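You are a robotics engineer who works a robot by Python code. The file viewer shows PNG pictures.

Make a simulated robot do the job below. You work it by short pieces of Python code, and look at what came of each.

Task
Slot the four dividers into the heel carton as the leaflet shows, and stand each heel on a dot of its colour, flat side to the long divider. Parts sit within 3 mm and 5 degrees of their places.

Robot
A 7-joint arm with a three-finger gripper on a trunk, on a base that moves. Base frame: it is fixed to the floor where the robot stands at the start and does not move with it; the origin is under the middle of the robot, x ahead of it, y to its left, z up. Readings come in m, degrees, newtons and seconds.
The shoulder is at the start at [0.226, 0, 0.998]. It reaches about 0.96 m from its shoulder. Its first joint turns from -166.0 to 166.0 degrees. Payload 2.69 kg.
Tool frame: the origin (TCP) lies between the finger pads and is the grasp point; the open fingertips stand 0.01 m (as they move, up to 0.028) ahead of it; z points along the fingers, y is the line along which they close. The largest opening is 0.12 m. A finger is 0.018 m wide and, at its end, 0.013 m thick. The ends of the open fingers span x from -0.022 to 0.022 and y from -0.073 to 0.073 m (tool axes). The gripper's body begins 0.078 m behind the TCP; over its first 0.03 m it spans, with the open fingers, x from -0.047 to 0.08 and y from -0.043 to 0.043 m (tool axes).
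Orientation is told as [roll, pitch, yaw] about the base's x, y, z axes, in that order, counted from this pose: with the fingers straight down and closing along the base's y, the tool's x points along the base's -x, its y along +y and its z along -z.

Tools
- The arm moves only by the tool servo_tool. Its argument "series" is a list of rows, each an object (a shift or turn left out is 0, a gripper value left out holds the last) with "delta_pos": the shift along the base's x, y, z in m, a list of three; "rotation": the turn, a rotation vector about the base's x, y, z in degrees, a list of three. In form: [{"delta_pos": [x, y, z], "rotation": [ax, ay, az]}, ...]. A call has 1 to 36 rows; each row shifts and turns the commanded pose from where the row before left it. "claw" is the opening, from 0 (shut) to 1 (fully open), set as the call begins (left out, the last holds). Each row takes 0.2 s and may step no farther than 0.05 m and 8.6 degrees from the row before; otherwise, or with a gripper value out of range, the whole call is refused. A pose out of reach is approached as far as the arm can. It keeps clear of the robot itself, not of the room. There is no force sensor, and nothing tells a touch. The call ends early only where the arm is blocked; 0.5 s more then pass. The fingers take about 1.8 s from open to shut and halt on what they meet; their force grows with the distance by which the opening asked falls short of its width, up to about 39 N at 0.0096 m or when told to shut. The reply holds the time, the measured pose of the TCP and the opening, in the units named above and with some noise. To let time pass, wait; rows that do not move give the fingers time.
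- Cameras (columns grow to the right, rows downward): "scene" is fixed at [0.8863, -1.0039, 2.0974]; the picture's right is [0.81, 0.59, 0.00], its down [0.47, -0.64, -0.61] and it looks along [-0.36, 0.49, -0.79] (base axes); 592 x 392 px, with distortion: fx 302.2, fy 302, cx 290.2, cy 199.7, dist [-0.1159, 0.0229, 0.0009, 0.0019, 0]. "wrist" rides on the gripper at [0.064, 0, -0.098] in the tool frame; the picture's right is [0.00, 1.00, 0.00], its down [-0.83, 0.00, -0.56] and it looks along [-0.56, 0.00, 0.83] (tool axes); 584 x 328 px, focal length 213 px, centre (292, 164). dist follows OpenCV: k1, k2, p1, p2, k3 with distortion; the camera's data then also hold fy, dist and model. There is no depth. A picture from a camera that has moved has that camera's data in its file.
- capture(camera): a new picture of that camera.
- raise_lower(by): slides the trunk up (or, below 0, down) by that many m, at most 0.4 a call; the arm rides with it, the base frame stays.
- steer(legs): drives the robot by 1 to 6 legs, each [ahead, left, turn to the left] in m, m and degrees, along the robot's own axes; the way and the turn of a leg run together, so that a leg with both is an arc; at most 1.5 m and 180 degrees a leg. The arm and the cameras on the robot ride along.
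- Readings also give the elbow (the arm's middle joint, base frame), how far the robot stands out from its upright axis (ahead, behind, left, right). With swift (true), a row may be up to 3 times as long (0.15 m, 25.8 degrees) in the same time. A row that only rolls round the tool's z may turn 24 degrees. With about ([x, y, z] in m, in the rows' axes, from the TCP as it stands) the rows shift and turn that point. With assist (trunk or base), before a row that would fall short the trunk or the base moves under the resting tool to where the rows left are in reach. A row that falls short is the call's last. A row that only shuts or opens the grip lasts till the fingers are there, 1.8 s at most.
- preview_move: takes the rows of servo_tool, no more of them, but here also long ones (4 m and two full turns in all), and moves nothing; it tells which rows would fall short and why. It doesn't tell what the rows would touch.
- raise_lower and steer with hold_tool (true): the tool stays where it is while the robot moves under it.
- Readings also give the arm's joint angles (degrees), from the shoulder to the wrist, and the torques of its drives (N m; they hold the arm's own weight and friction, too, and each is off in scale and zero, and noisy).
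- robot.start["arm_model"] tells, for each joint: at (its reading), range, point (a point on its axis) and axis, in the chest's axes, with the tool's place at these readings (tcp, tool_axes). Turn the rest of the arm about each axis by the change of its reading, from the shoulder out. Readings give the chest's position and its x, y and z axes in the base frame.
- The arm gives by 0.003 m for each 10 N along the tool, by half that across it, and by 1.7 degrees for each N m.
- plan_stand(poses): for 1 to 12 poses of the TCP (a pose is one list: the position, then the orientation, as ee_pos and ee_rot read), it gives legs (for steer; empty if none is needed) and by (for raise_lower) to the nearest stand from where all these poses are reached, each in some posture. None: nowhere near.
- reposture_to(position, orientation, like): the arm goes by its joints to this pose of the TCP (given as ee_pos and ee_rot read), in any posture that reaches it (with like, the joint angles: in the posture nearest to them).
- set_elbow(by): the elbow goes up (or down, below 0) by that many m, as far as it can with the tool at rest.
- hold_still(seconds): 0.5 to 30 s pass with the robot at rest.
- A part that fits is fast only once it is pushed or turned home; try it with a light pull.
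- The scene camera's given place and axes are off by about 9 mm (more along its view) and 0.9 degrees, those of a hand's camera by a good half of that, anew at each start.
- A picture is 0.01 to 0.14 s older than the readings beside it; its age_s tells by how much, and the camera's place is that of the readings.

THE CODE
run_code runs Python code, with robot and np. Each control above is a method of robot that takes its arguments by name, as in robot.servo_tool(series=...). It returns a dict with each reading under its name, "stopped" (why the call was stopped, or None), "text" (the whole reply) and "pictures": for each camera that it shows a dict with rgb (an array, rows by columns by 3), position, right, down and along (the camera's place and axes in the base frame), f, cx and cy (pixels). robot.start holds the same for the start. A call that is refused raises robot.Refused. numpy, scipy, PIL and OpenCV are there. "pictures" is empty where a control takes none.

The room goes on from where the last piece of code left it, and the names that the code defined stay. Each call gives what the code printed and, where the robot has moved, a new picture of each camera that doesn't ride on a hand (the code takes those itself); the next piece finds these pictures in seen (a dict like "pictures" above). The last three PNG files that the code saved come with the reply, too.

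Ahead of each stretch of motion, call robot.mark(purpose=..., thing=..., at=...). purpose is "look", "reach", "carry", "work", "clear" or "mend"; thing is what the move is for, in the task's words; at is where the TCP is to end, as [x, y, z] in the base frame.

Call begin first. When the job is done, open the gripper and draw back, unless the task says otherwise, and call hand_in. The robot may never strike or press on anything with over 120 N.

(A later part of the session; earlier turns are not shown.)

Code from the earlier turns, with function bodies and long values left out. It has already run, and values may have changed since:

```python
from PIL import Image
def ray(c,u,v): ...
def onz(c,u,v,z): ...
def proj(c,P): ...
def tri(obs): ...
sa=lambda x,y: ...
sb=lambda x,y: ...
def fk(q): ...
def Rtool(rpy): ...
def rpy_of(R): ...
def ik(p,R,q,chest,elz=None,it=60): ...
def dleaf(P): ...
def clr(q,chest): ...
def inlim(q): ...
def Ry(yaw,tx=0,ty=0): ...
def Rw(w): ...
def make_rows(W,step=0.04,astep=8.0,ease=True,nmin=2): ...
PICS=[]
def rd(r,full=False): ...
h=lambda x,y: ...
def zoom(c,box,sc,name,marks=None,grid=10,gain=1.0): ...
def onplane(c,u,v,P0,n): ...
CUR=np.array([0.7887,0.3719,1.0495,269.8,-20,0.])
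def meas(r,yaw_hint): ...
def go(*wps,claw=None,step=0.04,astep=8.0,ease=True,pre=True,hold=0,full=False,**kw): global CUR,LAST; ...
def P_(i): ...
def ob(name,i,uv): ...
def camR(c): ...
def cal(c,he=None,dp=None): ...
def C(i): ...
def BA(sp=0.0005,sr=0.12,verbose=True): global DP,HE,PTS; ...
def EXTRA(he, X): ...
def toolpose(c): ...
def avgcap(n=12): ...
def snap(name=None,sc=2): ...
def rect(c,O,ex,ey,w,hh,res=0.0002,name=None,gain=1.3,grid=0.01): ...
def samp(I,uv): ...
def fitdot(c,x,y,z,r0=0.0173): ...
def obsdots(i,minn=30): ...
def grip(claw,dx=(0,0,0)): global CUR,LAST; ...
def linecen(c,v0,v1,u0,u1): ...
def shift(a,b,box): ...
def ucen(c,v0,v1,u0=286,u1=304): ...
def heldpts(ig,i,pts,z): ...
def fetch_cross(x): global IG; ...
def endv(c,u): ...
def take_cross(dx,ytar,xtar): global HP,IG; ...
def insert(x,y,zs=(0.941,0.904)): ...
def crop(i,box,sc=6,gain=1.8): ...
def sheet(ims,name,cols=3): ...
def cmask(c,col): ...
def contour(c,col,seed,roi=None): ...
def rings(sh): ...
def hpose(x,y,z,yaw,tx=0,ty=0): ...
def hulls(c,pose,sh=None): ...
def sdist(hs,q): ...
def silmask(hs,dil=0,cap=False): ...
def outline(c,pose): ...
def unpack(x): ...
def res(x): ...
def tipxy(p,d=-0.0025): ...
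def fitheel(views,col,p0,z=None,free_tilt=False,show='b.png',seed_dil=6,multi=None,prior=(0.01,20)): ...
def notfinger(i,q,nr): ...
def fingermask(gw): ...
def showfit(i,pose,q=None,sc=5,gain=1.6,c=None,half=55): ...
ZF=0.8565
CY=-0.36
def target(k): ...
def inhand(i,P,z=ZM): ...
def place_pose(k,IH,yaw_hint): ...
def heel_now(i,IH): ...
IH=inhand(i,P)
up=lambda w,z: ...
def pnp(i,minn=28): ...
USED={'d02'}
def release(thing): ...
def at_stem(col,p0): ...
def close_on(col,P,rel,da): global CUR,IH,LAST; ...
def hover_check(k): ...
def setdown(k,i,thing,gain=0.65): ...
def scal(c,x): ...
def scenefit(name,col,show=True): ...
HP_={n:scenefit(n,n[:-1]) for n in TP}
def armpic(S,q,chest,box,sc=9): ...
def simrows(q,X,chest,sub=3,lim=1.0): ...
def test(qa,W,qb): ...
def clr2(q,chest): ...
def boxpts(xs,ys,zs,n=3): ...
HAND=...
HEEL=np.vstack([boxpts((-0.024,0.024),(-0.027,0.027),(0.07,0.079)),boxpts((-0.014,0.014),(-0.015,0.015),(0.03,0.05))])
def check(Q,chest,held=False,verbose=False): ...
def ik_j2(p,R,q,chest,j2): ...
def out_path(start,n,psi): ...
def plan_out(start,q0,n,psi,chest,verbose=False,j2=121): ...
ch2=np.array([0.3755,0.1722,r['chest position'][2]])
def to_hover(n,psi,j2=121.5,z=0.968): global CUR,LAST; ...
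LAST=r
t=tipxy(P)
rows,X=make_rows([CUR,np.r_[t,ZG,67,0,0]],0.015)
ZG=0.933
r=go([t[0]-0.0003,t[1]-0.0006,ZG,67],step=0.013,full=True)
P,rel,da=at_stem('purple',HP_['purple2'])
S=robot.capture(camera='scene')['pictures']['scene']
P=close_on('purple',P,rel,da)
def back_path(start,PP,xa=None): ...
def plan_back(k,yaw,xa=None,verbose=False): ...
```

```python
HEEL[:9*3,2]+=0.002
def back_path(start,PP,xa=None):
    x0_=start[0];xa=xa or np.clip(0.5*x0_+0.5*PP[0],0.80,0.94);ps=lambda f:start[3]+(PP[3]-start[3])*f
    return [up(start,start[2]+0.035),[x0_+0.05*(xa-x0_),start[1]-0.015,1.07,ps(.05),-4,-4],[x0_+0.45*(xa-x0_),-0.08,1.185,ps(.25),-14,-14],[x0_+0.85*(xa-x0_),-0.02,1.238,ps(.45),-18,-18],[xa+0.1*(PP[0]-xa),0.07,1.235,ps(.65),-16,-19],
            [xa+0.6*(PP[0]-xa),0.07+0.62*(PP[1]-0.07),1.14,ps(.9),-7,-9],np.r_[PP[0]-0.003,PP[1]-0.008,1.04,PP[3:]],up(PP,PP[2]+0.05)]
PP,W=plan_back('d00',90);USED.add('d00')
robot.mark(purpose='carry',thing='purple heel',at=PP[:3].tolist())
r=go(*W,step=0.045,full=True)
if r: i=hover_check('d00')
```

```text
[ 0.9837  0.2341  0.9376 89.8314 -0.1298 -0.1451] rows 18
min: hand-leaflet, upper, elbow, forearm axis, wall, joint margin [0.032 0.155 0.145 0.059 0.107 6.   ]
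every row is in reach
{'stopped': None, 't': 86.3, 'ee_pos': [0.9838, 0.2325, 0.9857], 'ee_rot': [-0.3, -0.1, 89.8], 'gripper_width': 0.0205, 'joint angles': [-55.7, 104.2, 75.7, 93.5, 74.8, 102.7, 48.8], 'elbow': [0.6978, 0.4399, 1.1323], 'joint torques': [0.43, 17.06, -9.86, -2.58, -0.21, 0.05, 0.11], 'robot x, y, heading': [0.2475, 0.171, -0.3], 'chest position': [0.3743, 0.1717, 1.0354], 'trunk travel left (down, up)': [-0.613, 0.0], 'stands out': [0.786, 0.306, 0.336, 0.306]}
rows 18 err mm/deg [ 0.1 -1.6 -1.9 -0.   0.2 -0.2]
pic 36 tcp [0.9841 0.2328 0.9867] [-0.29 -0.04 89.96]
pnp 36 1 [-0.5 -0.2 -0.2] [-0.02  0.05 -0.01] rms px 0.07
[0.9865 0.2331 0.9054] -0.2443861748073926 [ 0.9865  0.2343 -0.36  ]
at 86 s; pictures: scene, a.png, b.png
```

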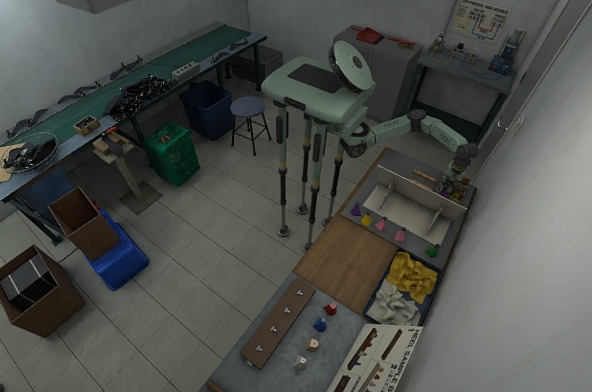

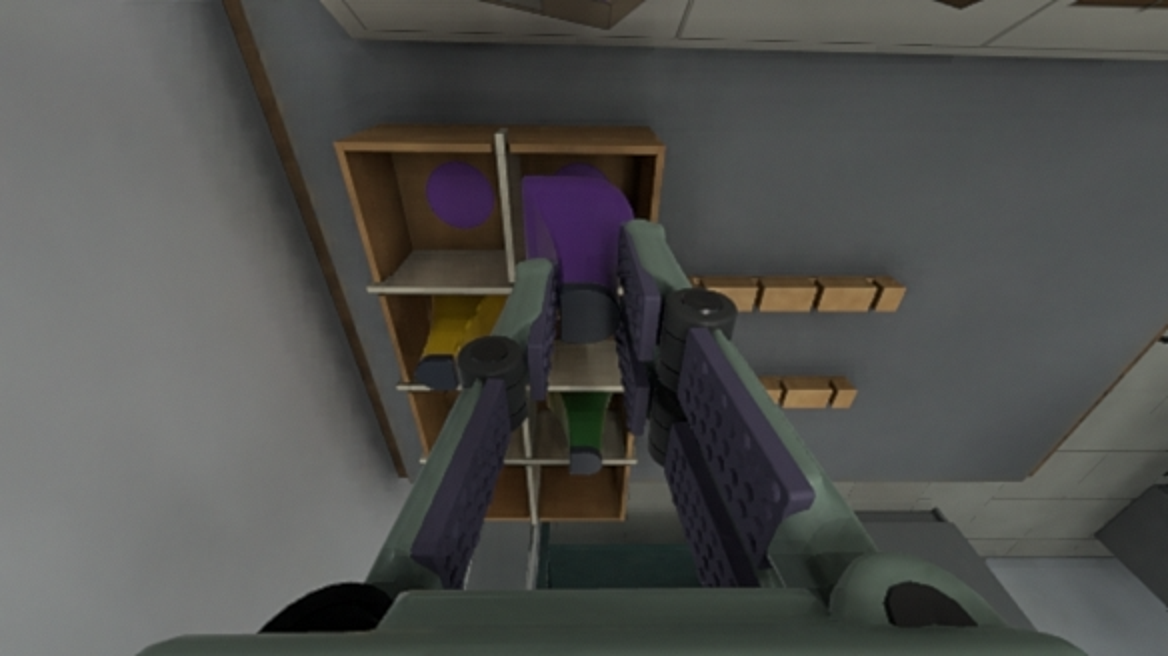

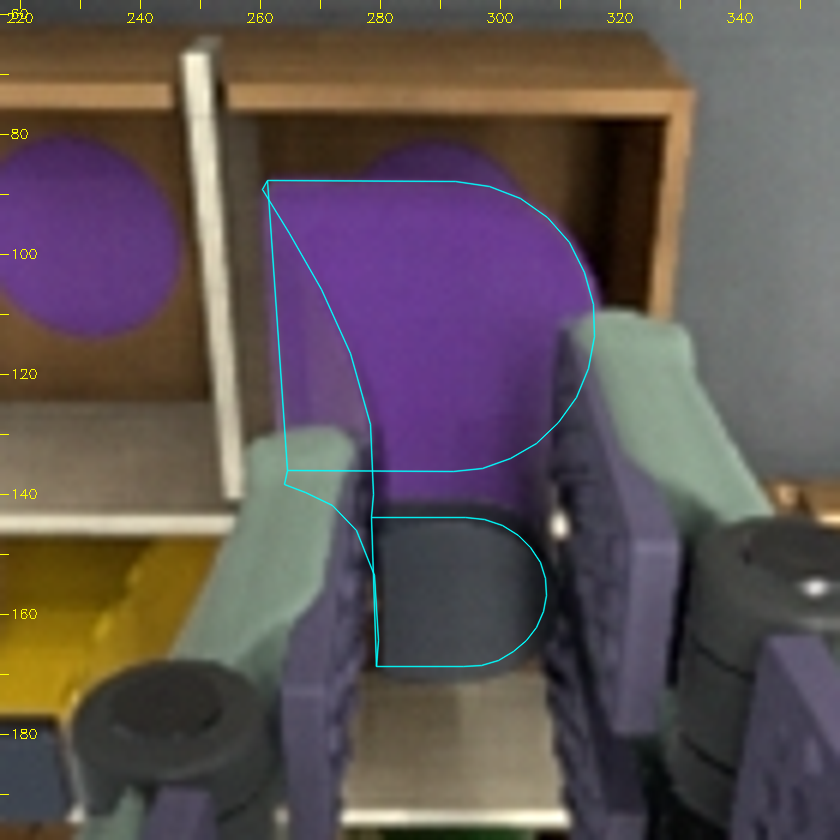

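```python
def setdown(k,i,thing,gain=0.65,over=0.0022):
    t,R,yw=heel_now(i,IH);T=target(k)
    d=(T[:2]-t[:2])*gain;dy=(T[2]-yw+180)%360-180;dz=ZF-t[2]
    print('corr',d*1e3,dy,dz)
    w=CUR.copy();w[:2]+=d;w[3]+=dy;zt=0.5*(w[2]+dz)+0.5*PP[2]
    robot.mark(purpose='carry',thing=thing,at=[w[0],w[1],zt])
    r=go(up(w,w[2]+dz*0.45),up(w,zt-over),step=0.012);print(r['joint torques'])
    c=snap('a.png');j=len(PICS)-1;pnp(j);t,R,yw=heel_now(j,IH);print('heel at',t,round(yw,2),'err mm',((t[:2]-T[:2])*1e3).round(1),'tilt',np.degrees(R[:2,2]).round(2))
    Image.fromarray(showfit(j,(t,R),sc=6,half=70,gain=1.7)).save('b.png')
setdown('d00',i,'purple heel')
```

```text
corr [0.0264 0.7839] -0.11561382519261088 -0.048890101204742575
{'stopped': None, 't': 87.9, 'ee_pos': [0.984, 0.2354, 0.9377], 'ee_rot': [-0.3, 0.0, 89.8], 'gripper_width': 0.0205, 'joint angles': [-56.7, 100.5, 79.3, 96.8, 78.3, 98.9, 48.1], 'elbow': [0.6958, 0.4469, 1.1069]}
rows 6 err mm/deg [ 0.2  0.5  1.7  0.1  0.1 -0.2]
[0.39, 15.43, -8.64, -1.42, -0.13, 0.03, 0.09]
pic 37 tcp [0.9842 0.2359 0.9376] [-0.33  0.04 89.92]
pnp 37 1 [-0.2 -0.9 -0.3] [-0.04  0.03 -0.03] rms px 0.09
heel at [0.987  0.2353 0.8562] -0.31 err mm [0.5 1.1] tilt [-0.16 -0.05]
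at 88 s; pictures: scene, a.png, b.png
```

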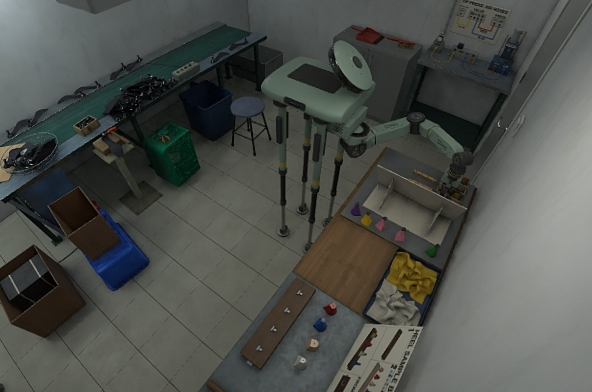

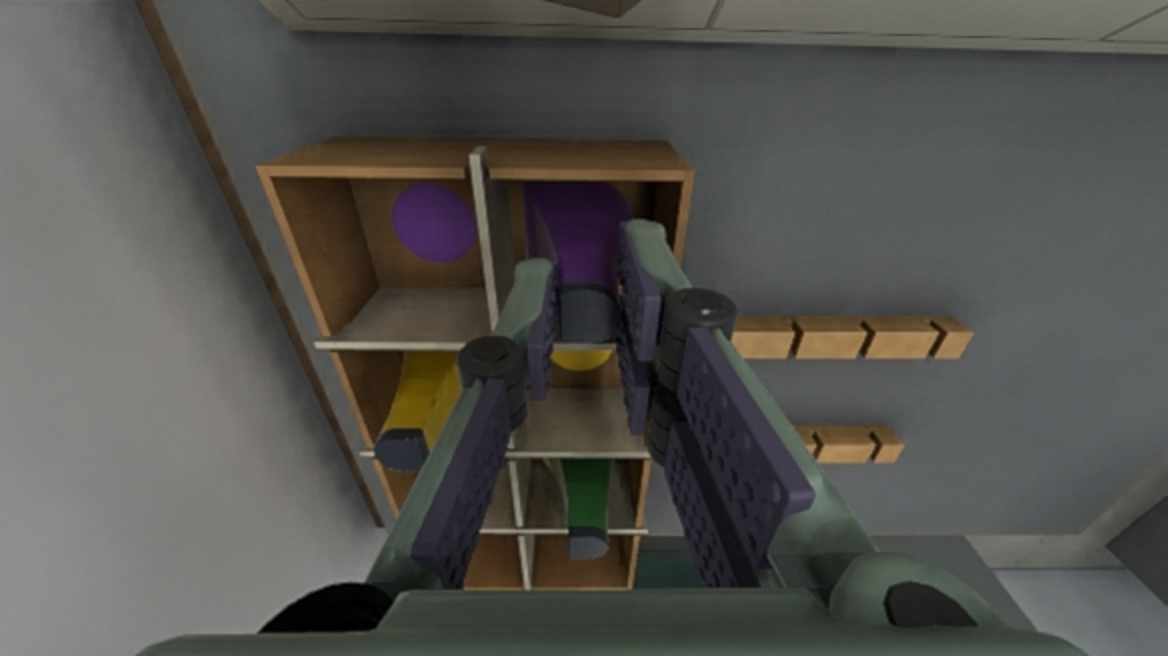

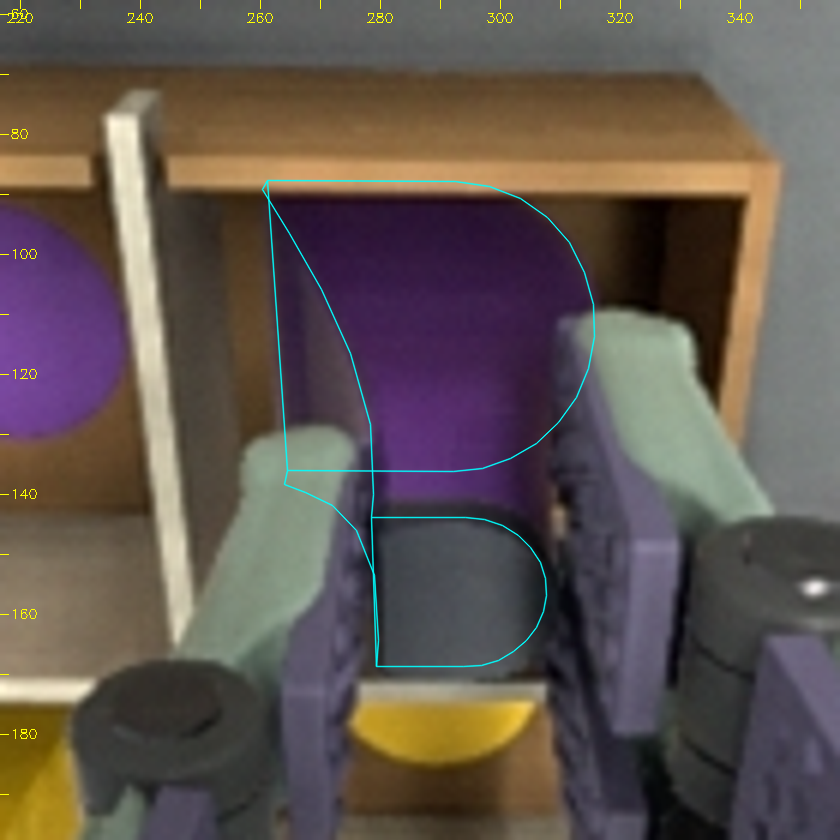

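```python
ZH=0.968
def out_path(start,n,psi):
    t=tipxy(HP_[n]);x0_=start[0];xa=np.clip(0.6*t[0]+0.4*x0_,0.78,0.985);ps=lambda f:start[3]+(psi-start[3])*f
    return [up(start,0.985),[x0_+0.25*(xa-x0_),start[1]-0.3*(start[1]-0.12),1.06,ps(.15),-3,-3],[x0_+0.75*(xa-x0_),0.11,1.16,ps(.5),-11,-11],[xa,0.01,1.185,ps(.75),-13,-13],
            [0.65*t[0]+0.35*xa,-0.072,1.16,ps(.95),-9,-11],[t[0]-0.003,t[1]-0.012,1.07,psi,-2,-4],[t[0],t[1]-0.002,1.0,psi,0,0],[t[0],t[1],ZH,psi,0,0]]
def plan_out(n,psi,verbose=False):
    W=[np.r_[w] for w in out_path(CUR.copy(),n,psi)];rows,X=make_rows([CUR]+W,0.045,8.0)
    Q=simrows(LAST['joint angles'],X,ch2,lim=8);print('rows',len(rows));check(Q,ch2,verbose=verbose);print('end j2',Q[-1].round(0),clr2(Q[-1],ch2).round(3))
    print(robot.preview_move(series=rows)['text']);return W
P1_=fitheel([33,34],'green',HP_['green1'],show=None);HP_['green1']=P1_
HP_['pink2']=fitheel([33,34],'pink',HP_['pink2'],show=None)
W=plan_out('green1',HP_['green1'][2]-90,True)
```

```text
heel green [  1.062   -0.0787 157.8337] pts 260 inl 251
heel pink [  0.9004  -0.0872 286.0353] pts 418 inl 274
rows 17
[0.986 0.236 0.936] [-57. 100.  79.  97.  78.  99.  48.] ez 1.107 [ 0.056  0.205  0.335  0.217  0.11  16.1  ]
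[0.986 0.236 0.957] [-56. 102.  78.  95.  77. 101.  49.] ez 1.117 [ 0.067  0.205  0.341  0.228  0.109 14.41 ]
[0.986 0.234 0.999] [-55. 105.  75.  92.  74. 104.  50.] ez 1.138 [ 0.088  0.206  0.351  0.248  0.109 11.361]
[0.986 0.216 1.037] [-54. 108.  72.  90.  71. 105.  50.] ez 1.154 [ 0.094  0.205  0.354  0.259  0.109 10.058]
[0.986 0.194 1.073] [-52. 110.  69.  88.  70. 105.  50.] ez 1.168 [0.096 0.205 0.354 0.271 0.109 9.531]
[0.986 0.17  1.108] [-50. 112.  65.  86.  68. 105.  51.] ez 1.181 [0.093 0.204 0.354 0.287 0.11  9.856]
[0.986 0.141 1.139] [-48. 113.  63.  85.  67. 104.  51.] ez 1.192 [ 0.085  0.203  0.351  0.3    0.11  10.65 ]
[0.986 0.106 1.162] [-45. 115.  61.  83.  67. 103.  51.] ez 1.203 [0.066 0.201 0.34  0.301 0.111 8.864]
[0.987 0.066 1.176] [-40. 116.  61.  81.  68. 103.  49.] ez 1.208 [0.043 0.196 0.319 0.29  0.111 8.   ]
[0.987 0.025 1.184] [-33. 116.  60.  79.  71. 104.  48.] ez 1.208 [0.037 0.189 0.292 0.273 0.111 8.   ]
[ 0.995 -0.016  1.183] [-26. 116.  62.  75.  74. 104.  48.] ez 1.208 [0.031 0.178 0.26  0.249 0.103 8.001]
[ 1.018 -0.049  1.173] [-18. 116.  66.  67.  77. 105.  52.] ez 1.206 [0.045 0.163 0.224 0.221 0.079 8.   ]
[ 1.043 -0.075  1.153] [-10. 116.  71.  58.  80. 106.  57.] ez 1.202 [0.063 0.146 0.188 0.189 0.053 8.223]
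[ 1.056 -0.086  1.114] [ -5. 114.  75.  53.  82. 107.  60.] ez 1.187 [0.062 0.132 0.156 0.156 0.038 8.   ]
[ 1.063 -0.09   1.073] [ -3. 111.  79.  51.  82. 107.  62.] ez 1.171 [0.053 0.122 0.13  0.127 0.03  8.   ]
[ 1.065 -0.085  1.031] [ -4. 108.  81.  51.  82. 107.  62.] ez 1.15 [0.041 0.117 0.11  0.1   0.024 8.188]
[ 1.066 -0.08   0.989] [ -6. 104.  82.  56.  82. 105.  60.] ez 1.129 [ 0.035  0.117  0.101  0.073  0.022 10.41 ]
[ 1.066 -0.078  0.968] [ -7. 103.  83.  58.  83. 103.  59.] ez 1.119 [ 0.034  0.117  0.098  0.058  0.022 12.08 ]
min: hand-leaflet, upper, elbow, forearm axis, wall, joint margin [0.031 0.117 0.098 0.058 0.022 8.   ]
end j2 [ -7. 103.  83.  58.  83. 103.  59.] [0.117 0.098 0.058 0.097]
every row is in reach
at 88 s; pictures: scene
```

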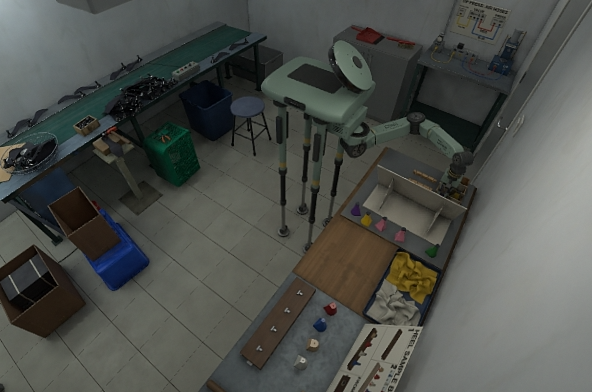

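```python
ZH=0.98
def out_path(start,n,psi):
    t=tipxy(HP_[n]);x0_=start[0];xa=np.clip(0.6*t[0]+0.4*x0_,0.78,0.985);ps=lambda f:start[3]+(psi-start[3])*f
    return [up(start,0.985),[x0_+0.25*(xa-x0_),start[1]-0.3*(start[1]-0.12),1.06,ps(.15),-3,-3],[x0_+0.75*(xa-x0_),0.11,1.16,ps(.5),-11,-11],[xa,0.01,1.187,ps(.75),-13,-13],
            [0.65*t[0]+0.35*xa,-0.072,1.16,ps(.95),-9,-11],[t[0]-0.003,t[1]-0.012,1.07,psi,-2,-4],[t[0],t[1]-0.003,1.005,psi,0,0],[t[0],t[1],ZH,psi,0,0]]
def cross_to(n,psi,prev):
    global LAST
    release(prev);W=plan_out(n,psi);t=tipxy(HP_[n])
    robot.mark(purpose='reach',thing=n[:-1]+' heel',at=[t[0],t[1],ZG])
    r=go(*W,step=0.045)
    if r is None or r['stopped']:return
    print('clear',clr2(r['joint angles'],ch2).round(3))
    r=robot.set_elbow(by=float(1.222-r['elbow'][2]));LAST=r;rd(r)
    c=snap('a.png');HP_[n]=fitheel([len(PICS)-1],n[:-1],HP_[n])
cross_to('green1',HP_['green1'][2]-90,'purple heel')
```

```text
{'stopped': None, 't': 88.5, 'ee_pos': [0.984, 0.2354, 0.9373], 'ee_rot': [-0.3, 0.0, 89.8], 'gripper_width': 0.0384, 'joint angles': [-56.7, 100.5, 79.3, 96.9, 78.3, 98.9, 48.1], 'elbow': [0.6958, 0.4469, 1.1069]}
rows 16
min: hand-leaflet, upper, elbow, forearm axis, wall, joint margin [0.036 0.116 0.1   0.066 0.022 8.   ]
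end j2 [ -6. 104.  82.  57.  83. 104.  60.] [0.117 0.1   0.066 0.1  ]
every row is in reach
{'stopped': None, 't': 92.1, 'ee_pos': [1.064, -0.0805, 0.9815], 'ee_rot': [-0.2, -0.1, 67.9], 'gripper_width': 0.0384, 'joint angles': [-6.8, 106.5, 87.2, 57.5, 77.6, 100.9, 59.7], 'elbow': [0.8198, 0.1788, 1.1401]}
rows 16 err mm/deg [-0.3 -0.9  1.5  0.1  0.  -0.2]
clear [0.122 0.107 0.073 0.101]
{'stopped': None, 't': 93.5, 'ee_pos': [1.0643, -0.0804, 0.9815], 'ee_rot': [-0.2, -0.1, 67.9], 'gripper_width': 0.0384, 'joint angles': [-1.4, 124.0, 123.4, 57.1, 44.2, 85.2, 68.7], 'elbow': [0.7838, 0.1514, 1.2185]}
pic 38 tcp [ 1.0649 -0.0802  0.9819] [-0.24 -0.1  68.03]
heel green [  1.0623  -0.0786 157.1513] pts 148 inl 139
at 94 s; pictures: scene, a.png, b.png
```

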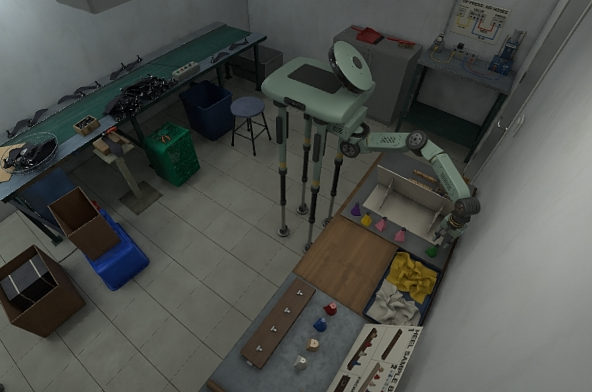

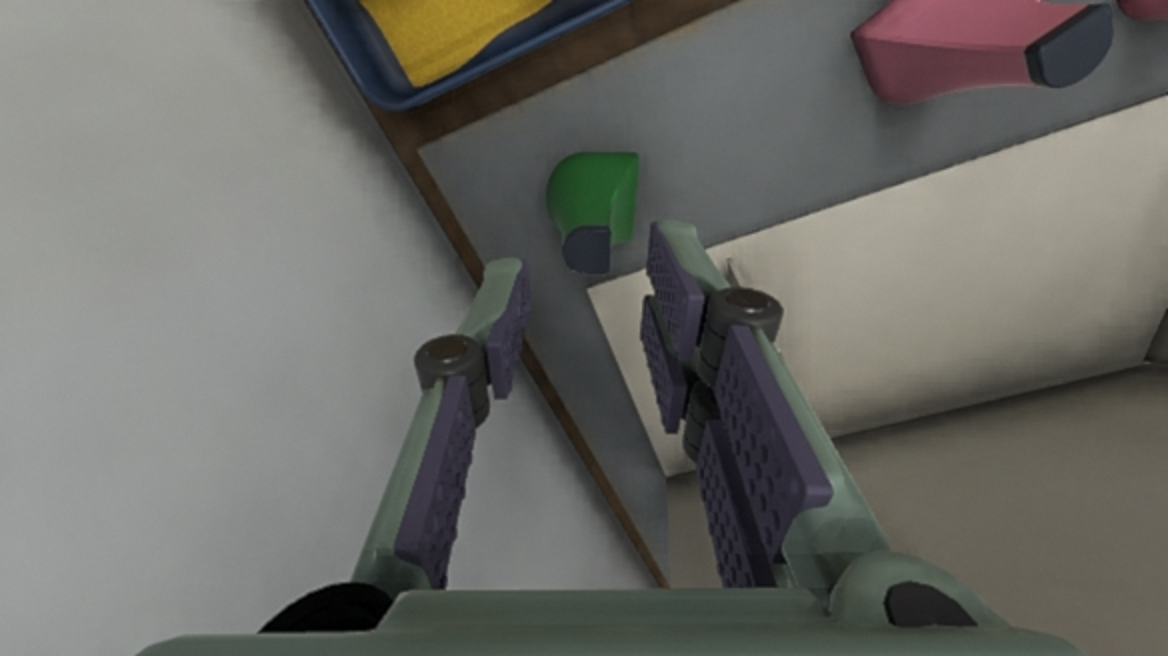

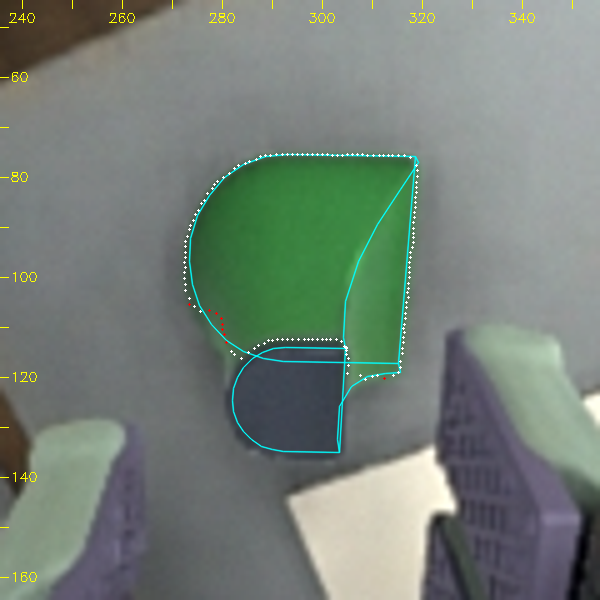

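```python
def descend_close(n):
    global P
    p=HP_[n];t=tipxy(p);psi=CUR[3]+((p[2]+90-CUR[3]+90)%180-90)
    r=go(np.r_[t,CUR[2]-0.02,psi],np.r_[t,ZG,psi],step=0.014);print('clear',clr2(r['joint angles'],ch2).round(3))
    P,rel,da=at_stem(n[:-1],p)
    if np.abs(rel[:2]).max()>0.004 or abs(da)>4 or r['stopped']: print('NOT CLOSED');return False
    P=close_on(n[:-1],P,rel,da);return True
if descend_close('green1'): PP,W=plan_back('d12',90)
```

```text
{'stopped': None, 't': 95.0, 'ee_pos': [1.0648, -0.081, 0.932], 'ee_rot': [-0.2, -0.1, 67.4], 'gripper_width': 0.0384, 'joint angles': [-5.2, 117.6, 115.2, 61.7, 54.0, 83.3, 64.4], 'elbow': [0.8006, 0.1698, 1.1885]}
rows 5 err mm/deg [ 0.2 -1.5 -1.   0.2  0.  -0.2]
clear [0.132 0.117 0.066 0.096]
pic 39 tcp [ 1.0648 -0.0804  0.9325] [-0.23 -0.1  67.6 ]
heel green [  1.0624  -0.0793 157.5362] pts 158 inl 141
tip rel tool [-0.      0.0002  0.0255] turn off -0.1
{'stopped': None, 't': 95.9, 'ee_pos': [1.0647, -0.0797, 0.9328], 'ee_rot': [-0.2, -0.1, 67.0], 'gripper_width': 0.0217, 'joint angles': [-5.9, 116.8, 113.4, 62.1, 55.6, 83.9, 64.2], 'elbow': [0.804, 0.1735, 1.186]}
pic 40 tcp [ 1.0636 -0.0788  0.933 ] [-0.19 -0.09 67.13]
heel green [  1.0613  -0.0778 156.4738] pts 138 inl 127
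in hand [0.0001 0.0028 0.0805] 90.7 gw 0.0217
[ 1.0551  0.3616  0.937  90.2924  0.0903 -0.1883] rows 21
min: hand-leaflet, upper, elbow, forearm axis, wall, joint margin [0.035 0.133 0.117 0.064 0.022 6.   ]
every row is in reach
at 96 s; pictures: scene, a.png, b.png, c.png
```

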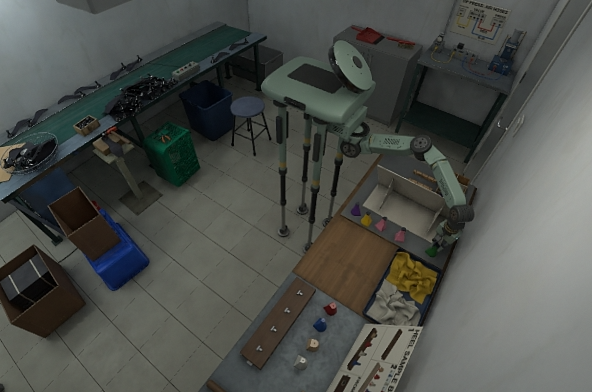

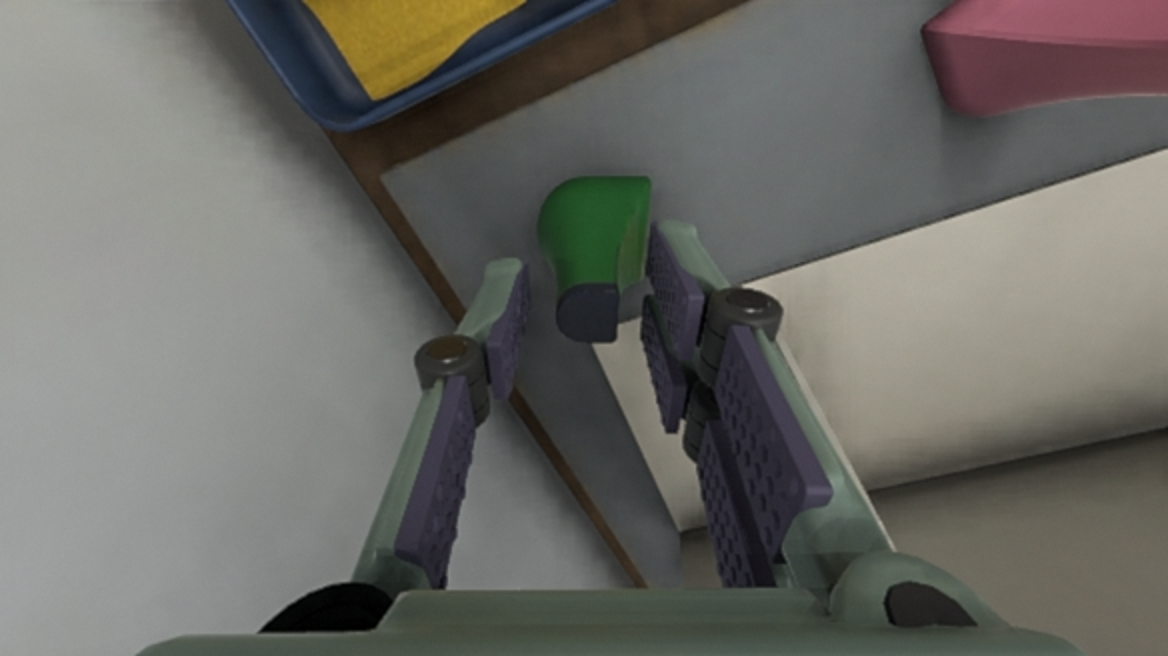

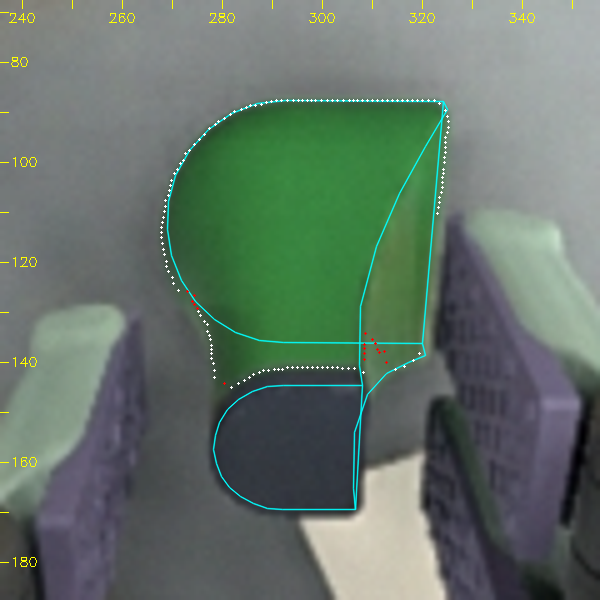

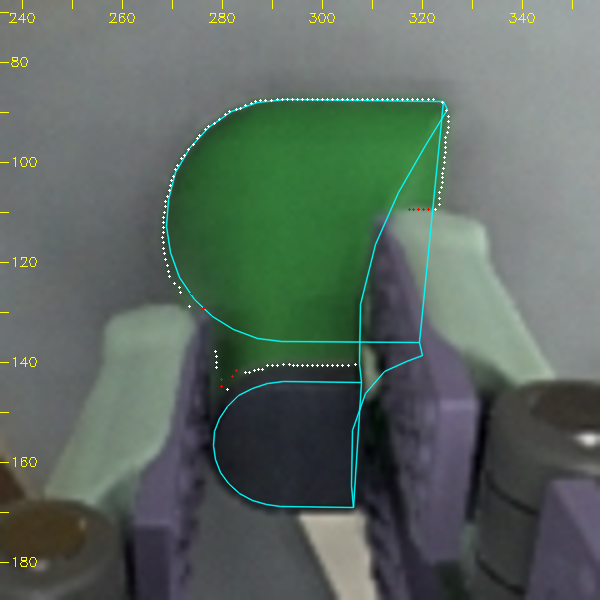

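```python
def carry(k,thing):
    global i
    USED.add(k);robot.mark(purpose='carry',thing=thing,at=PP[:3].tolist())
    r=go(*W,step=0.045)
    if r and not r['stopped']: i=hover_check(k);return True
carry('d12','green heel')
```

```text
{'stopped': None, 't': 100.6, 'ee_pos': [1.0541, 0.3607, 0.9868], 'ee_rot': [-0.2, 0.1, 90.1], 'gripper_width': 0.0217, 'joint angles': [-53.2, 105.0, 81.4, 67.5, 79.1, 103.3, 73.1], 'elbow': [0.71, 0.4283, 1.1327]}
rows 21 err mm/deg [-1.  -0.9 -0.2 -0.2 -0.2 -0. ]
pic 41 tcp [1.0542 0.3606 0.9873] [-0.15  0.03 90.23]
pnp 41 1 [ 0.4 -0.6 -0.1] [-0.04 -0.04  0.04] rms px 0.08
[1.0521 0.3598 0.9066] 179.6227179314383 [  1.0526   0.3616 179.64  ]
at 101 s; pictures: scene, a.png, b.png
```

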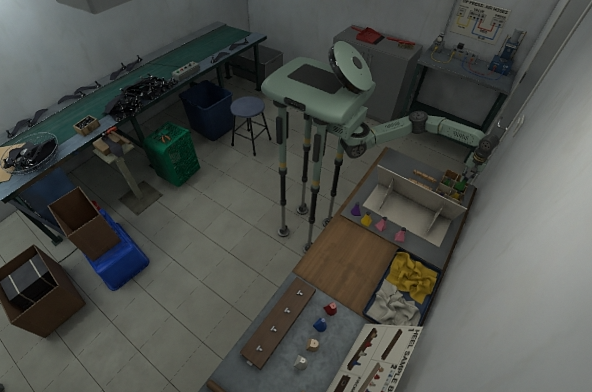

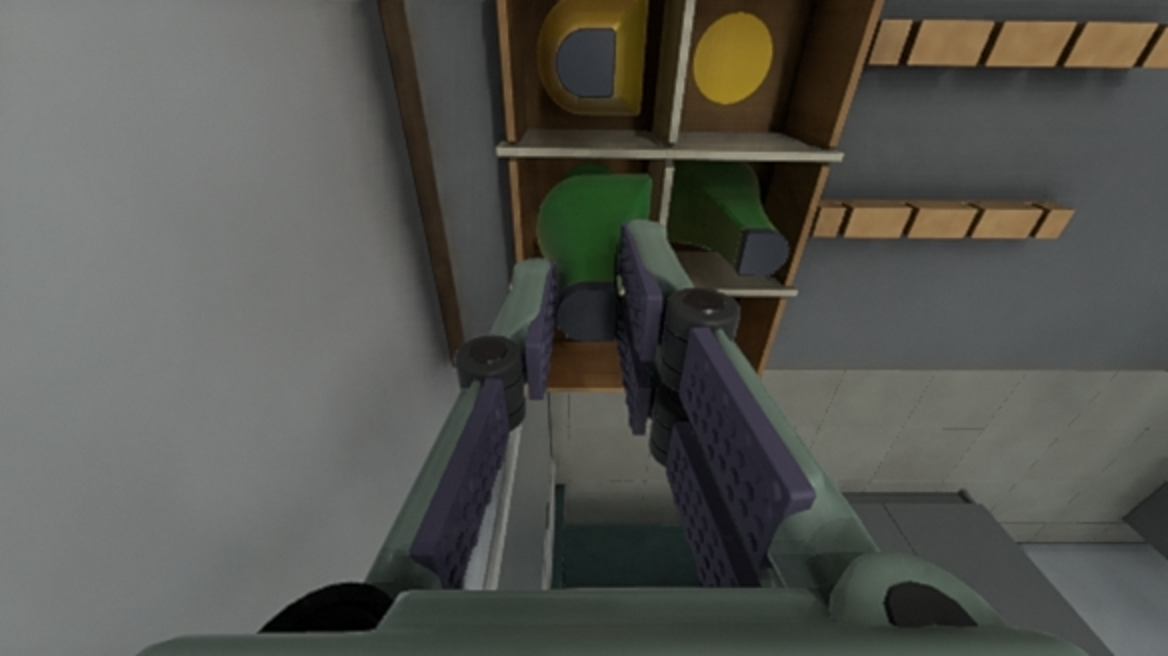

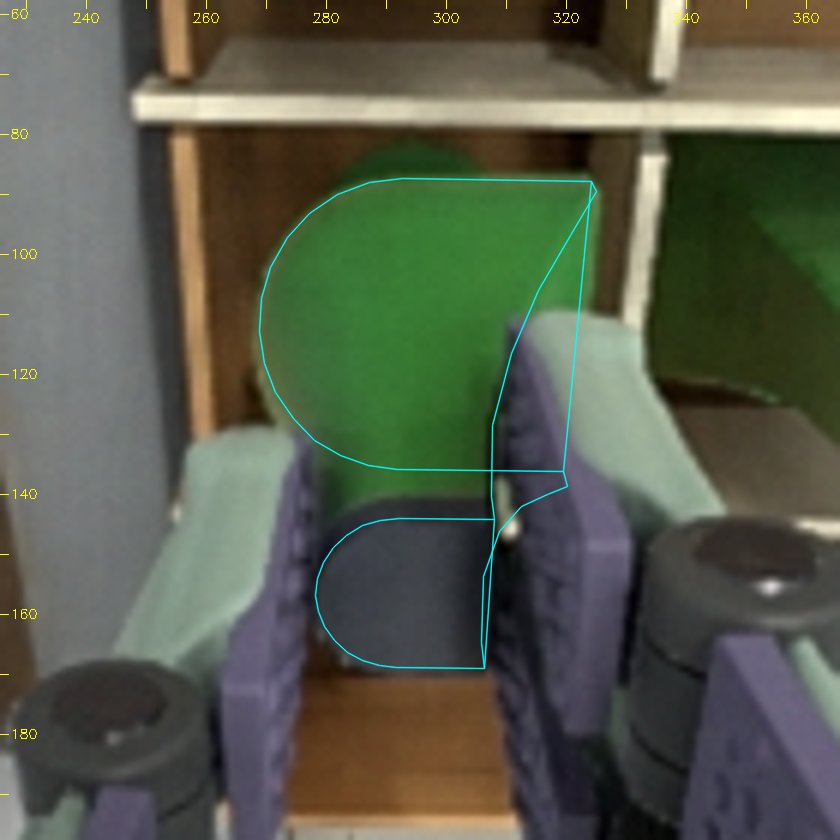

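```python
def showtar(i,k,sc=6,half=55,gain=2.0):
    T=target(k);return showfit(i,hpose(T[0],T[1],ZF,T[2]),sc=sc,half=half,gain=gain)
sheet([showtar(41,'d11'),showtar(41,'d02')],'c.png',2)
def setdown(k,i,thing,gain=0.3,over=0.002):
    t,R,yw=heel_now(i,IH);T=target(k)
    d=(T[:2]-t[:2])*gain+[-0.0006,-0.0001];dy=(T[2]-yw+180)%360-180;dz=ZF-t[2]
    print('corr',d*1e3,dy,dz)
    w=CUR.copy();w[:2]+=d;w[3]+=dy*0.5;zt=0.5*(w[2]+dz)+0.5*PP[2]
    robot.mark(purpose='carry',thing=thing,at=[w[0],w[1],zt])
    r=go(up(w,w[2]+dz*0.45),up(w,zt-over),step=0.012);print(r['joint torques'])
    c=snap('a.png');j=len(PICS)-1;pnp(j);t,R,yw=heel_now(j,IH);print('heel at',t,round(yw,2),'err mm',((t[:2]-T[:2])*1e3).round(1),'tilt',np.degrees(R[:2,2]).round(2))
    Image.fromarray(showfit(j,(t,R),sc=6,half=70,gain=1.7)).save('b.png')
setdown('d12',i,'green heel')
```

```text
corr [-0.4704  0.4612] 0.017282068561684127 -0.05013739245254012
{'stopped': None, 't': 102.2, 'ee_pos': [1.0543, 0.3615, 0.9359], 'ee_rot': [-0.3, 0.1, 90.1], 'gripper_width': 0.0217, 'joint angles': [-54.8, 101.2, 83.6, 71.6, 81.4, 99.2, 71.7], 'elbow': [0.7058, 0.443, 1.1061]}
rows 6 err mm/deg [-0.3 -0.6  1.  -0.2 -0.2 -0.1]
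[0.88, 17.8, -7.22, -1.15, -0.2, 0.0, 0.12]
pic 42 tcp [1.0544 0.3614 0.9367] [-0.32  0.01 90.28]
pnp 42 1 [ 0.7 -0.1 -0.2] [ 0.01 -0.05  0.03] rms px 0.06
heel at [1.0529 0.3612 0.856 ] 179.65 err mm [ 0.3 -0.4] tilt [-0.18  0.09]
at 102 s; pictures: scene, c.png, a.png, b.png
```

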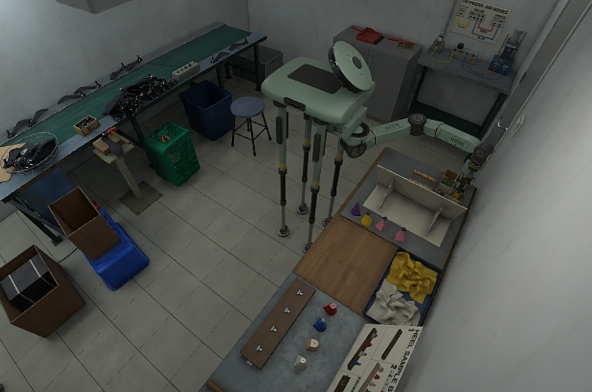

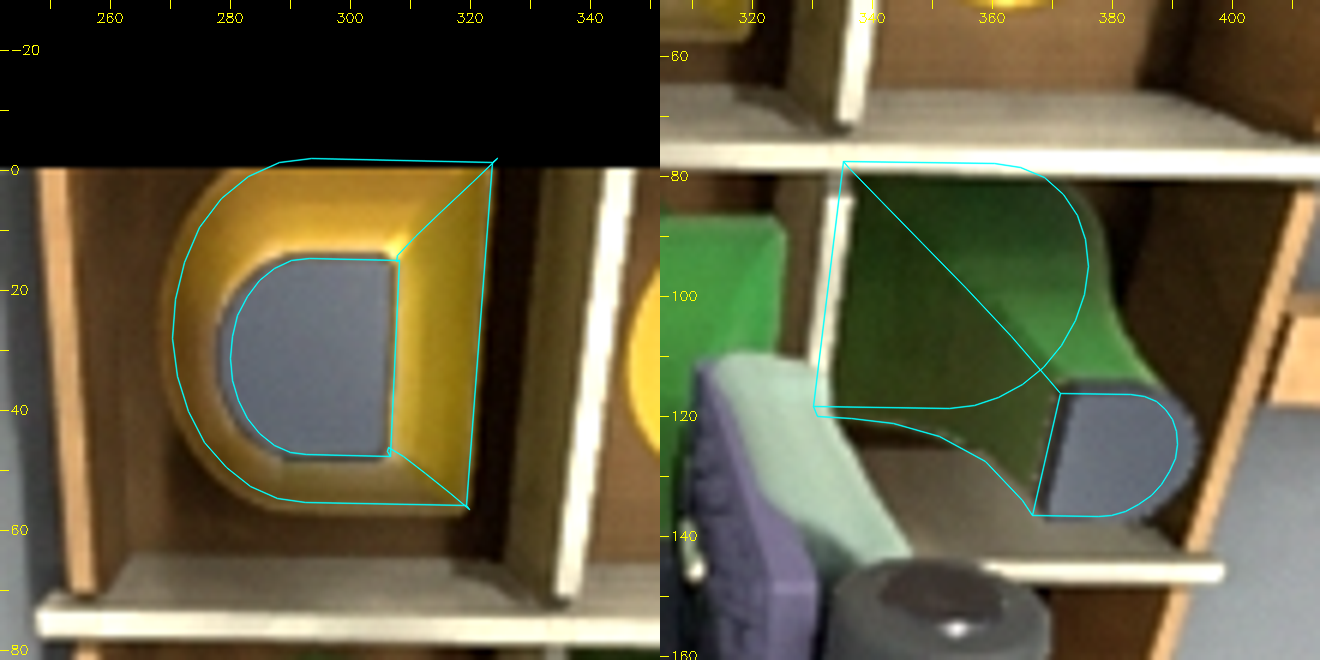

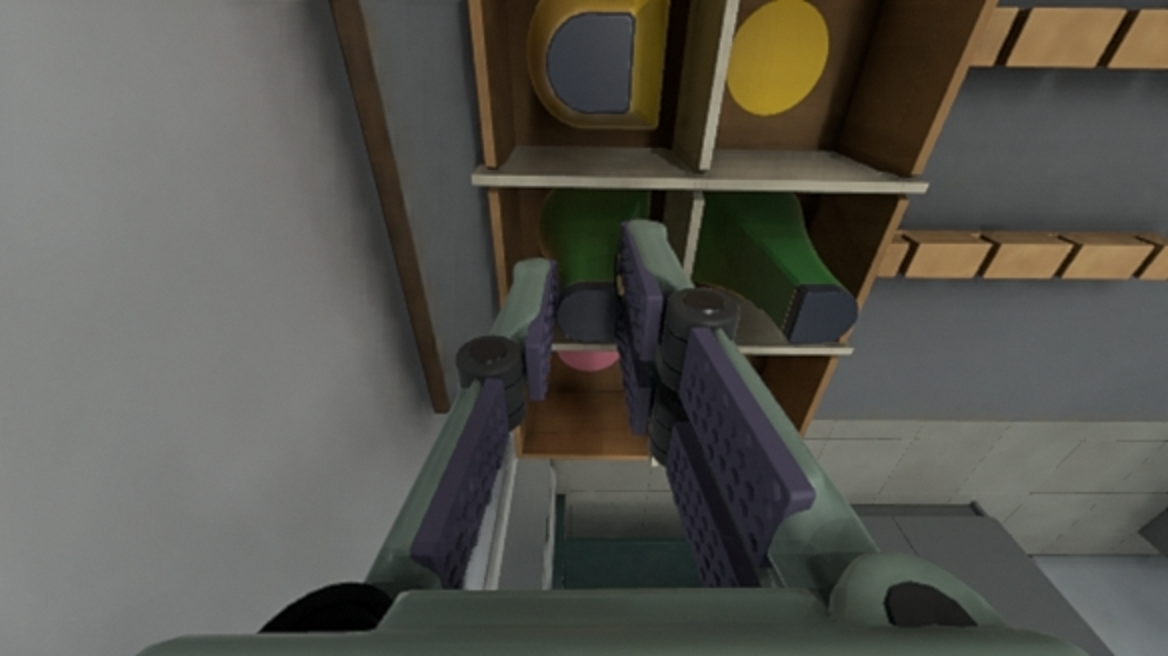

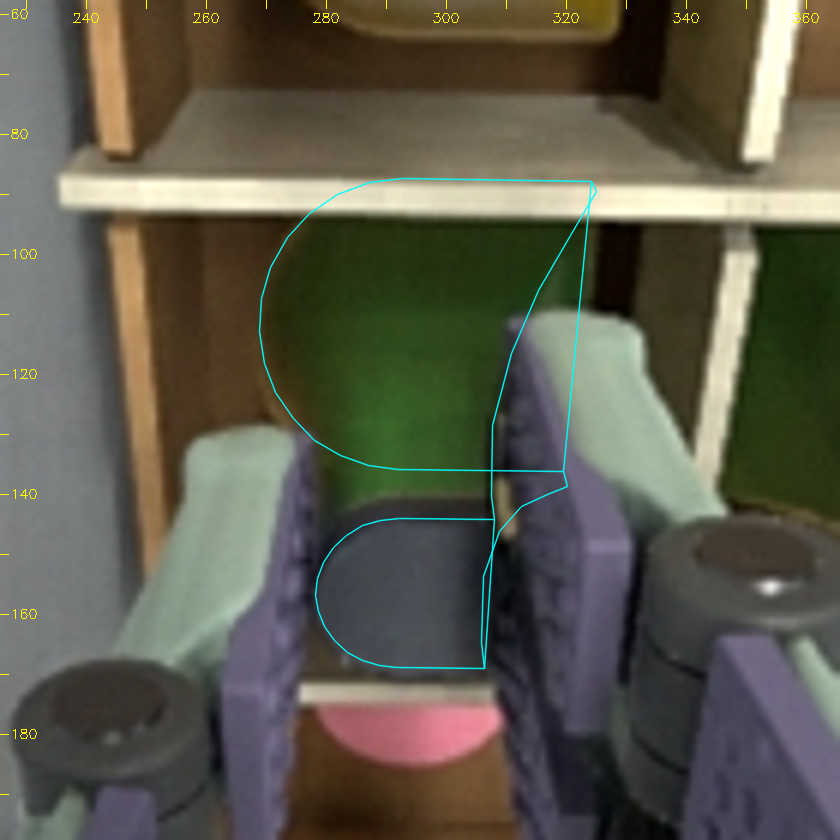

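```python
def target(k):
    P=PTS[k];far=k[1]=='1'
    return np.array([P[0]+(0.0002 if far else -0.0002),P[1],(180 if far else 0)+CY])
def cross_to(n,psi,prev):
    global LAST
    release(prev);W=plan_out(n,psi);t=tipxy(HP_[n])
    if MINC[0]<0.022 or MINC[3]<0.058: print('TOO CLOSE, not moved');return
    robot.mark(purpose='reach',thing=n[:-1]+' heel',at=[t[0],t[1],ZG])
    r=go(*W,step=0.045)
    if r is None or r['stopped']:return
    print('clear',clr2(r['joint angles'],ch2).round(3))
    r=robot.set_elbow(by=float(1.218-r['elbow'][2]));LAST=r;rd(r)
    c=snap('a.png');HP_[n]=fitheel([len(PICS)-1],n[:-1],HP_[n])
def check(Q,chest,held=False,verbose=False):
    global MINC
    res=[]
    for q in Q:
        t,R,pts,ax=fk(q);t=t+chest;Pn=(np.vstack([HAND,HEEL]) if held else HAND)@R.T+t;c_=clr2(q,chest)
        res.append([dleaf(Pn).min(),c_[0],c_[1],c_[2],1.15-Pn[:,0].max(),inlim(q)])
        if verbose: print(t.round(3),q.round(0),'ez',(pts[3]+chest)[2].round(3),np.round(res[-1],3))
    MINC=np.min(res,0);print('min: hand-leaflet, upper, elbow, forearm axis, wall, joint margin',MINC.round(3))
cross_to('pink2',HP_['pink2'][2]+90-360,'green heel')
```

```text
{'stopped': None, 't': 103.0, 'ee_pos': [1.0544, 0.3619, 0.9354], 'ee_rot': [-0.4, -0.1, 90.2], 'gripper_width': 0.0386, 'joint angles': [-54.9, 101.1, 83.7, 71.8, 81.4, 99.0, 71.6], 'elbow': [0.7066, 0.4422, 1.1078]}
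rows 19
min: hand-leaflet, upper, elbow, forearm axis, wall, joint margin [0.035 0.15  0.141 0.076 0.039 8.   ]
end j2 [-20. 104.  75.  97.  74. 102.  83.] [0.15  0.141 0.076 0.105]
every row is in reach
{'stopped': None, 't': 107.2, 'ee_pos': [0.9003, -0.0851, 0.9792], 'ee_rot': [-0.1, 0.1, 16.0], 'gripper_width': 0.0382, 'joint angles': [-20.8, 108.4, 79.1, 97.4, 70.1, 97.8, 84.2], 'elbow': [0.803, 0.261, 1.1543]}
rows 19 err mm/deg [ 0.6 -0.3 -0.8 -0.  -0.1  0.1]
clear [0.157 0.153 0.085 0.105]
{'stopped': None, 't': 108.2, 'ee_pos': [0.9002, -0.0831, 0.9798], 'ee_rot': [-0.1, 0.0, 16.0], 'gripper_width': 0.0385, 'joint angles': [-22.2, 119.5, 88.8, 97.5, 60.5, 87.3, 88.9], 'elbow': [0.7805, 0.2552, 1.2135]}
pic 43 tcp [ 0.9006 -0.0829  0.9802] [-0.12  0.01 16.17]
heel pink [  0.9007  -0.0875 287.9296] pts 160 inl 151
at 108 s; pictures: scene, a.png, b.png
```

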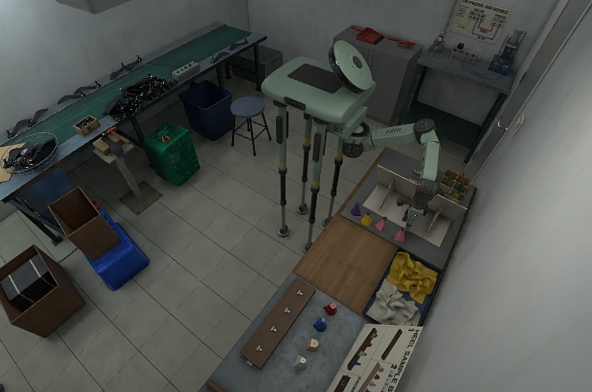

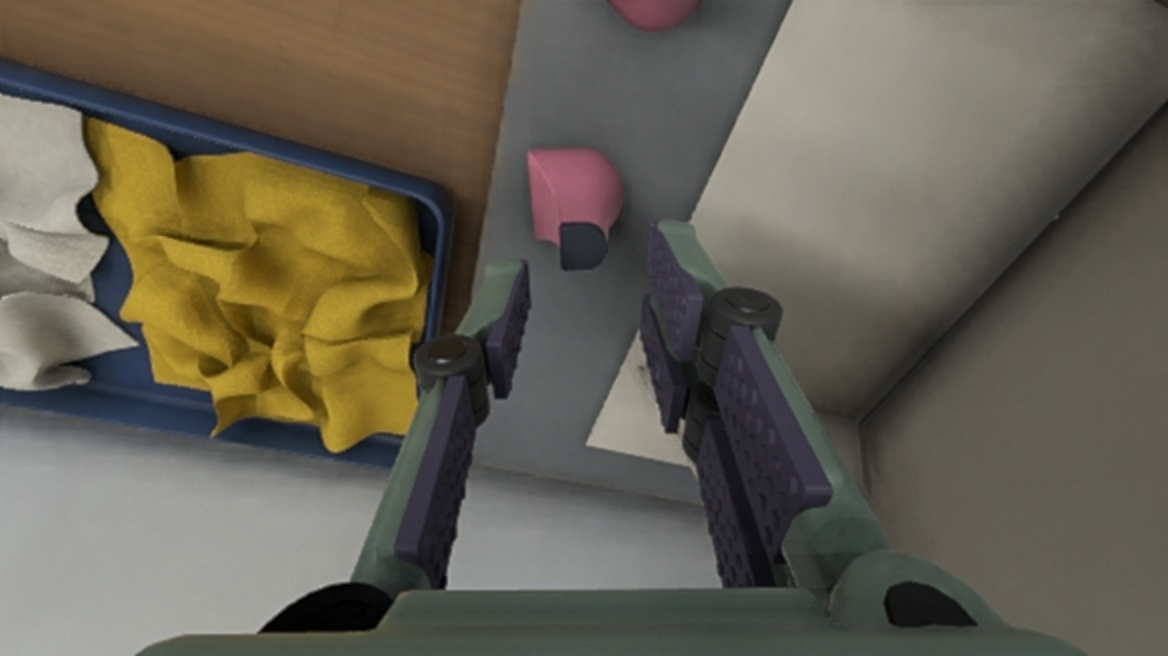

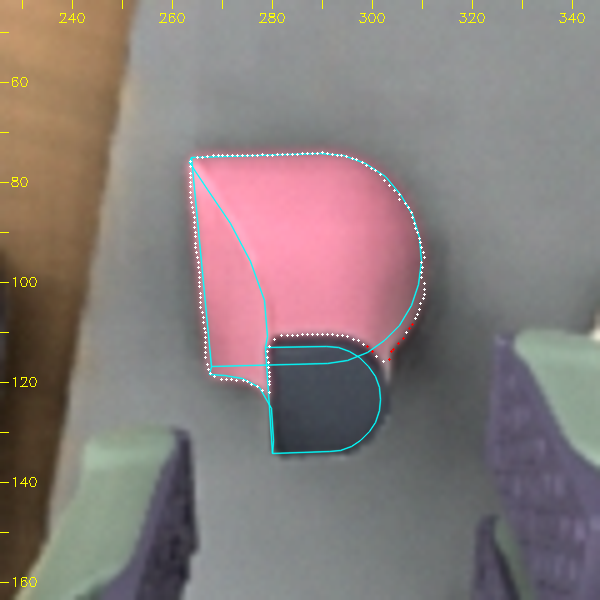

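```python
def take_and_carry(n,k,yaw):
    global PP,W
    if not descend_close(n):return
    gw=LAST['gripper_width']
    if not 0.018<gw<0.025: print('ODD GRIP');return
    PP,W=plan_back(k,yaw)
    if MINC[0]<0.024: print('TOO CLOSE');return
    carry(k,n[:-1]+' heel')
take_and_carry('pink2','d03',90)
```

```text
{'stopped': None, 't': 109.7, 'ee_pos': [0.9007, -0.0846, 0.9327], 'ee_rot': [0.0, 0.1, 17.9], 'gripper_width': 0.038, 'joint angles': [-21.7, 109.4, 86.3, 100.6, 70.2, 89.9, 82.3], 'elbow': [0.8024, 0.2648, 1.159]}
rows 5 err mm/deg [ 0.7  0.5 -0.3 -0.  -0.   0.1]
clear [0.159 0.147 0.052 0.1  ]
pic 44 tcp [ 0.9007 -0.0839  0.9333] [ 0.01  0.09 18.07]
heel pink [  0.901   -0.0877 288.6927] pts 184 inl 159
tip rel tool [ 0.0008 -0.0012  0.0263] turn off 0.6
{'stopped': None, 't': 110.4, 'ee_pos': [0.9008, -0.0866, 0.9325], 'ee_rot': [0.0, 0.2, 18.5], 'gripper_width': 0.0201, 'joint angles': [-21.3, 109.5, 86.5, 100.3, 70.2, 89.8, 81.8], 'elbow': [0.8016, 0.2582, 1.1607]}
pic 45 tcp [ 0.9005 -0.0862  0.9324] [-0.02  0.16 18.64]
heel pink [  0.9004  -0.0889 288.4096] pts 147 inl 131
in hand [ 0.0007 -0.0025  0.0799] -89.8 gw 0.0201
[ 0.9855  0.427   0.9364 89.8707 -0.1619 -0.0233] rows 22
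min: hand-leaflet, upper, elbow, forearm axis, wall, joint margin [0.037 0.159 0.145 0.052 0.108 6.   ]
every row is in reach
{'stopped': None, 't': 115.3, 'ee_pos': [0.9859, 0.428, 0.9861], 'ee_rot': [-0.2, 0.0, 89.9], 'gripper_width': 0.0201, 'joint angles': [-67.7, 103.5, 77.9, 79.3, 78.7, 103.9, 75.7], 'elbow': [0.637, 0.4829, 1.1284]}
rows 22 err mm/deg [ 0.4  1.  -0.3  0.   0.2 -0.2]
pic 46 tcp [0.9858 0.4279 0.9862] [-0.15 -0.02 90.02]
pnp 46 1 [-0.6 -1.  -0.4] [-0.07  0.07 -0.04] rms px 0.14
[0.9878 0.4261 0.9059] -0.24559544588954696 [ 0.9881  0.4261 -0.36  ]
at 115 s; pictures: scene, c.png, a.png, b.png
```

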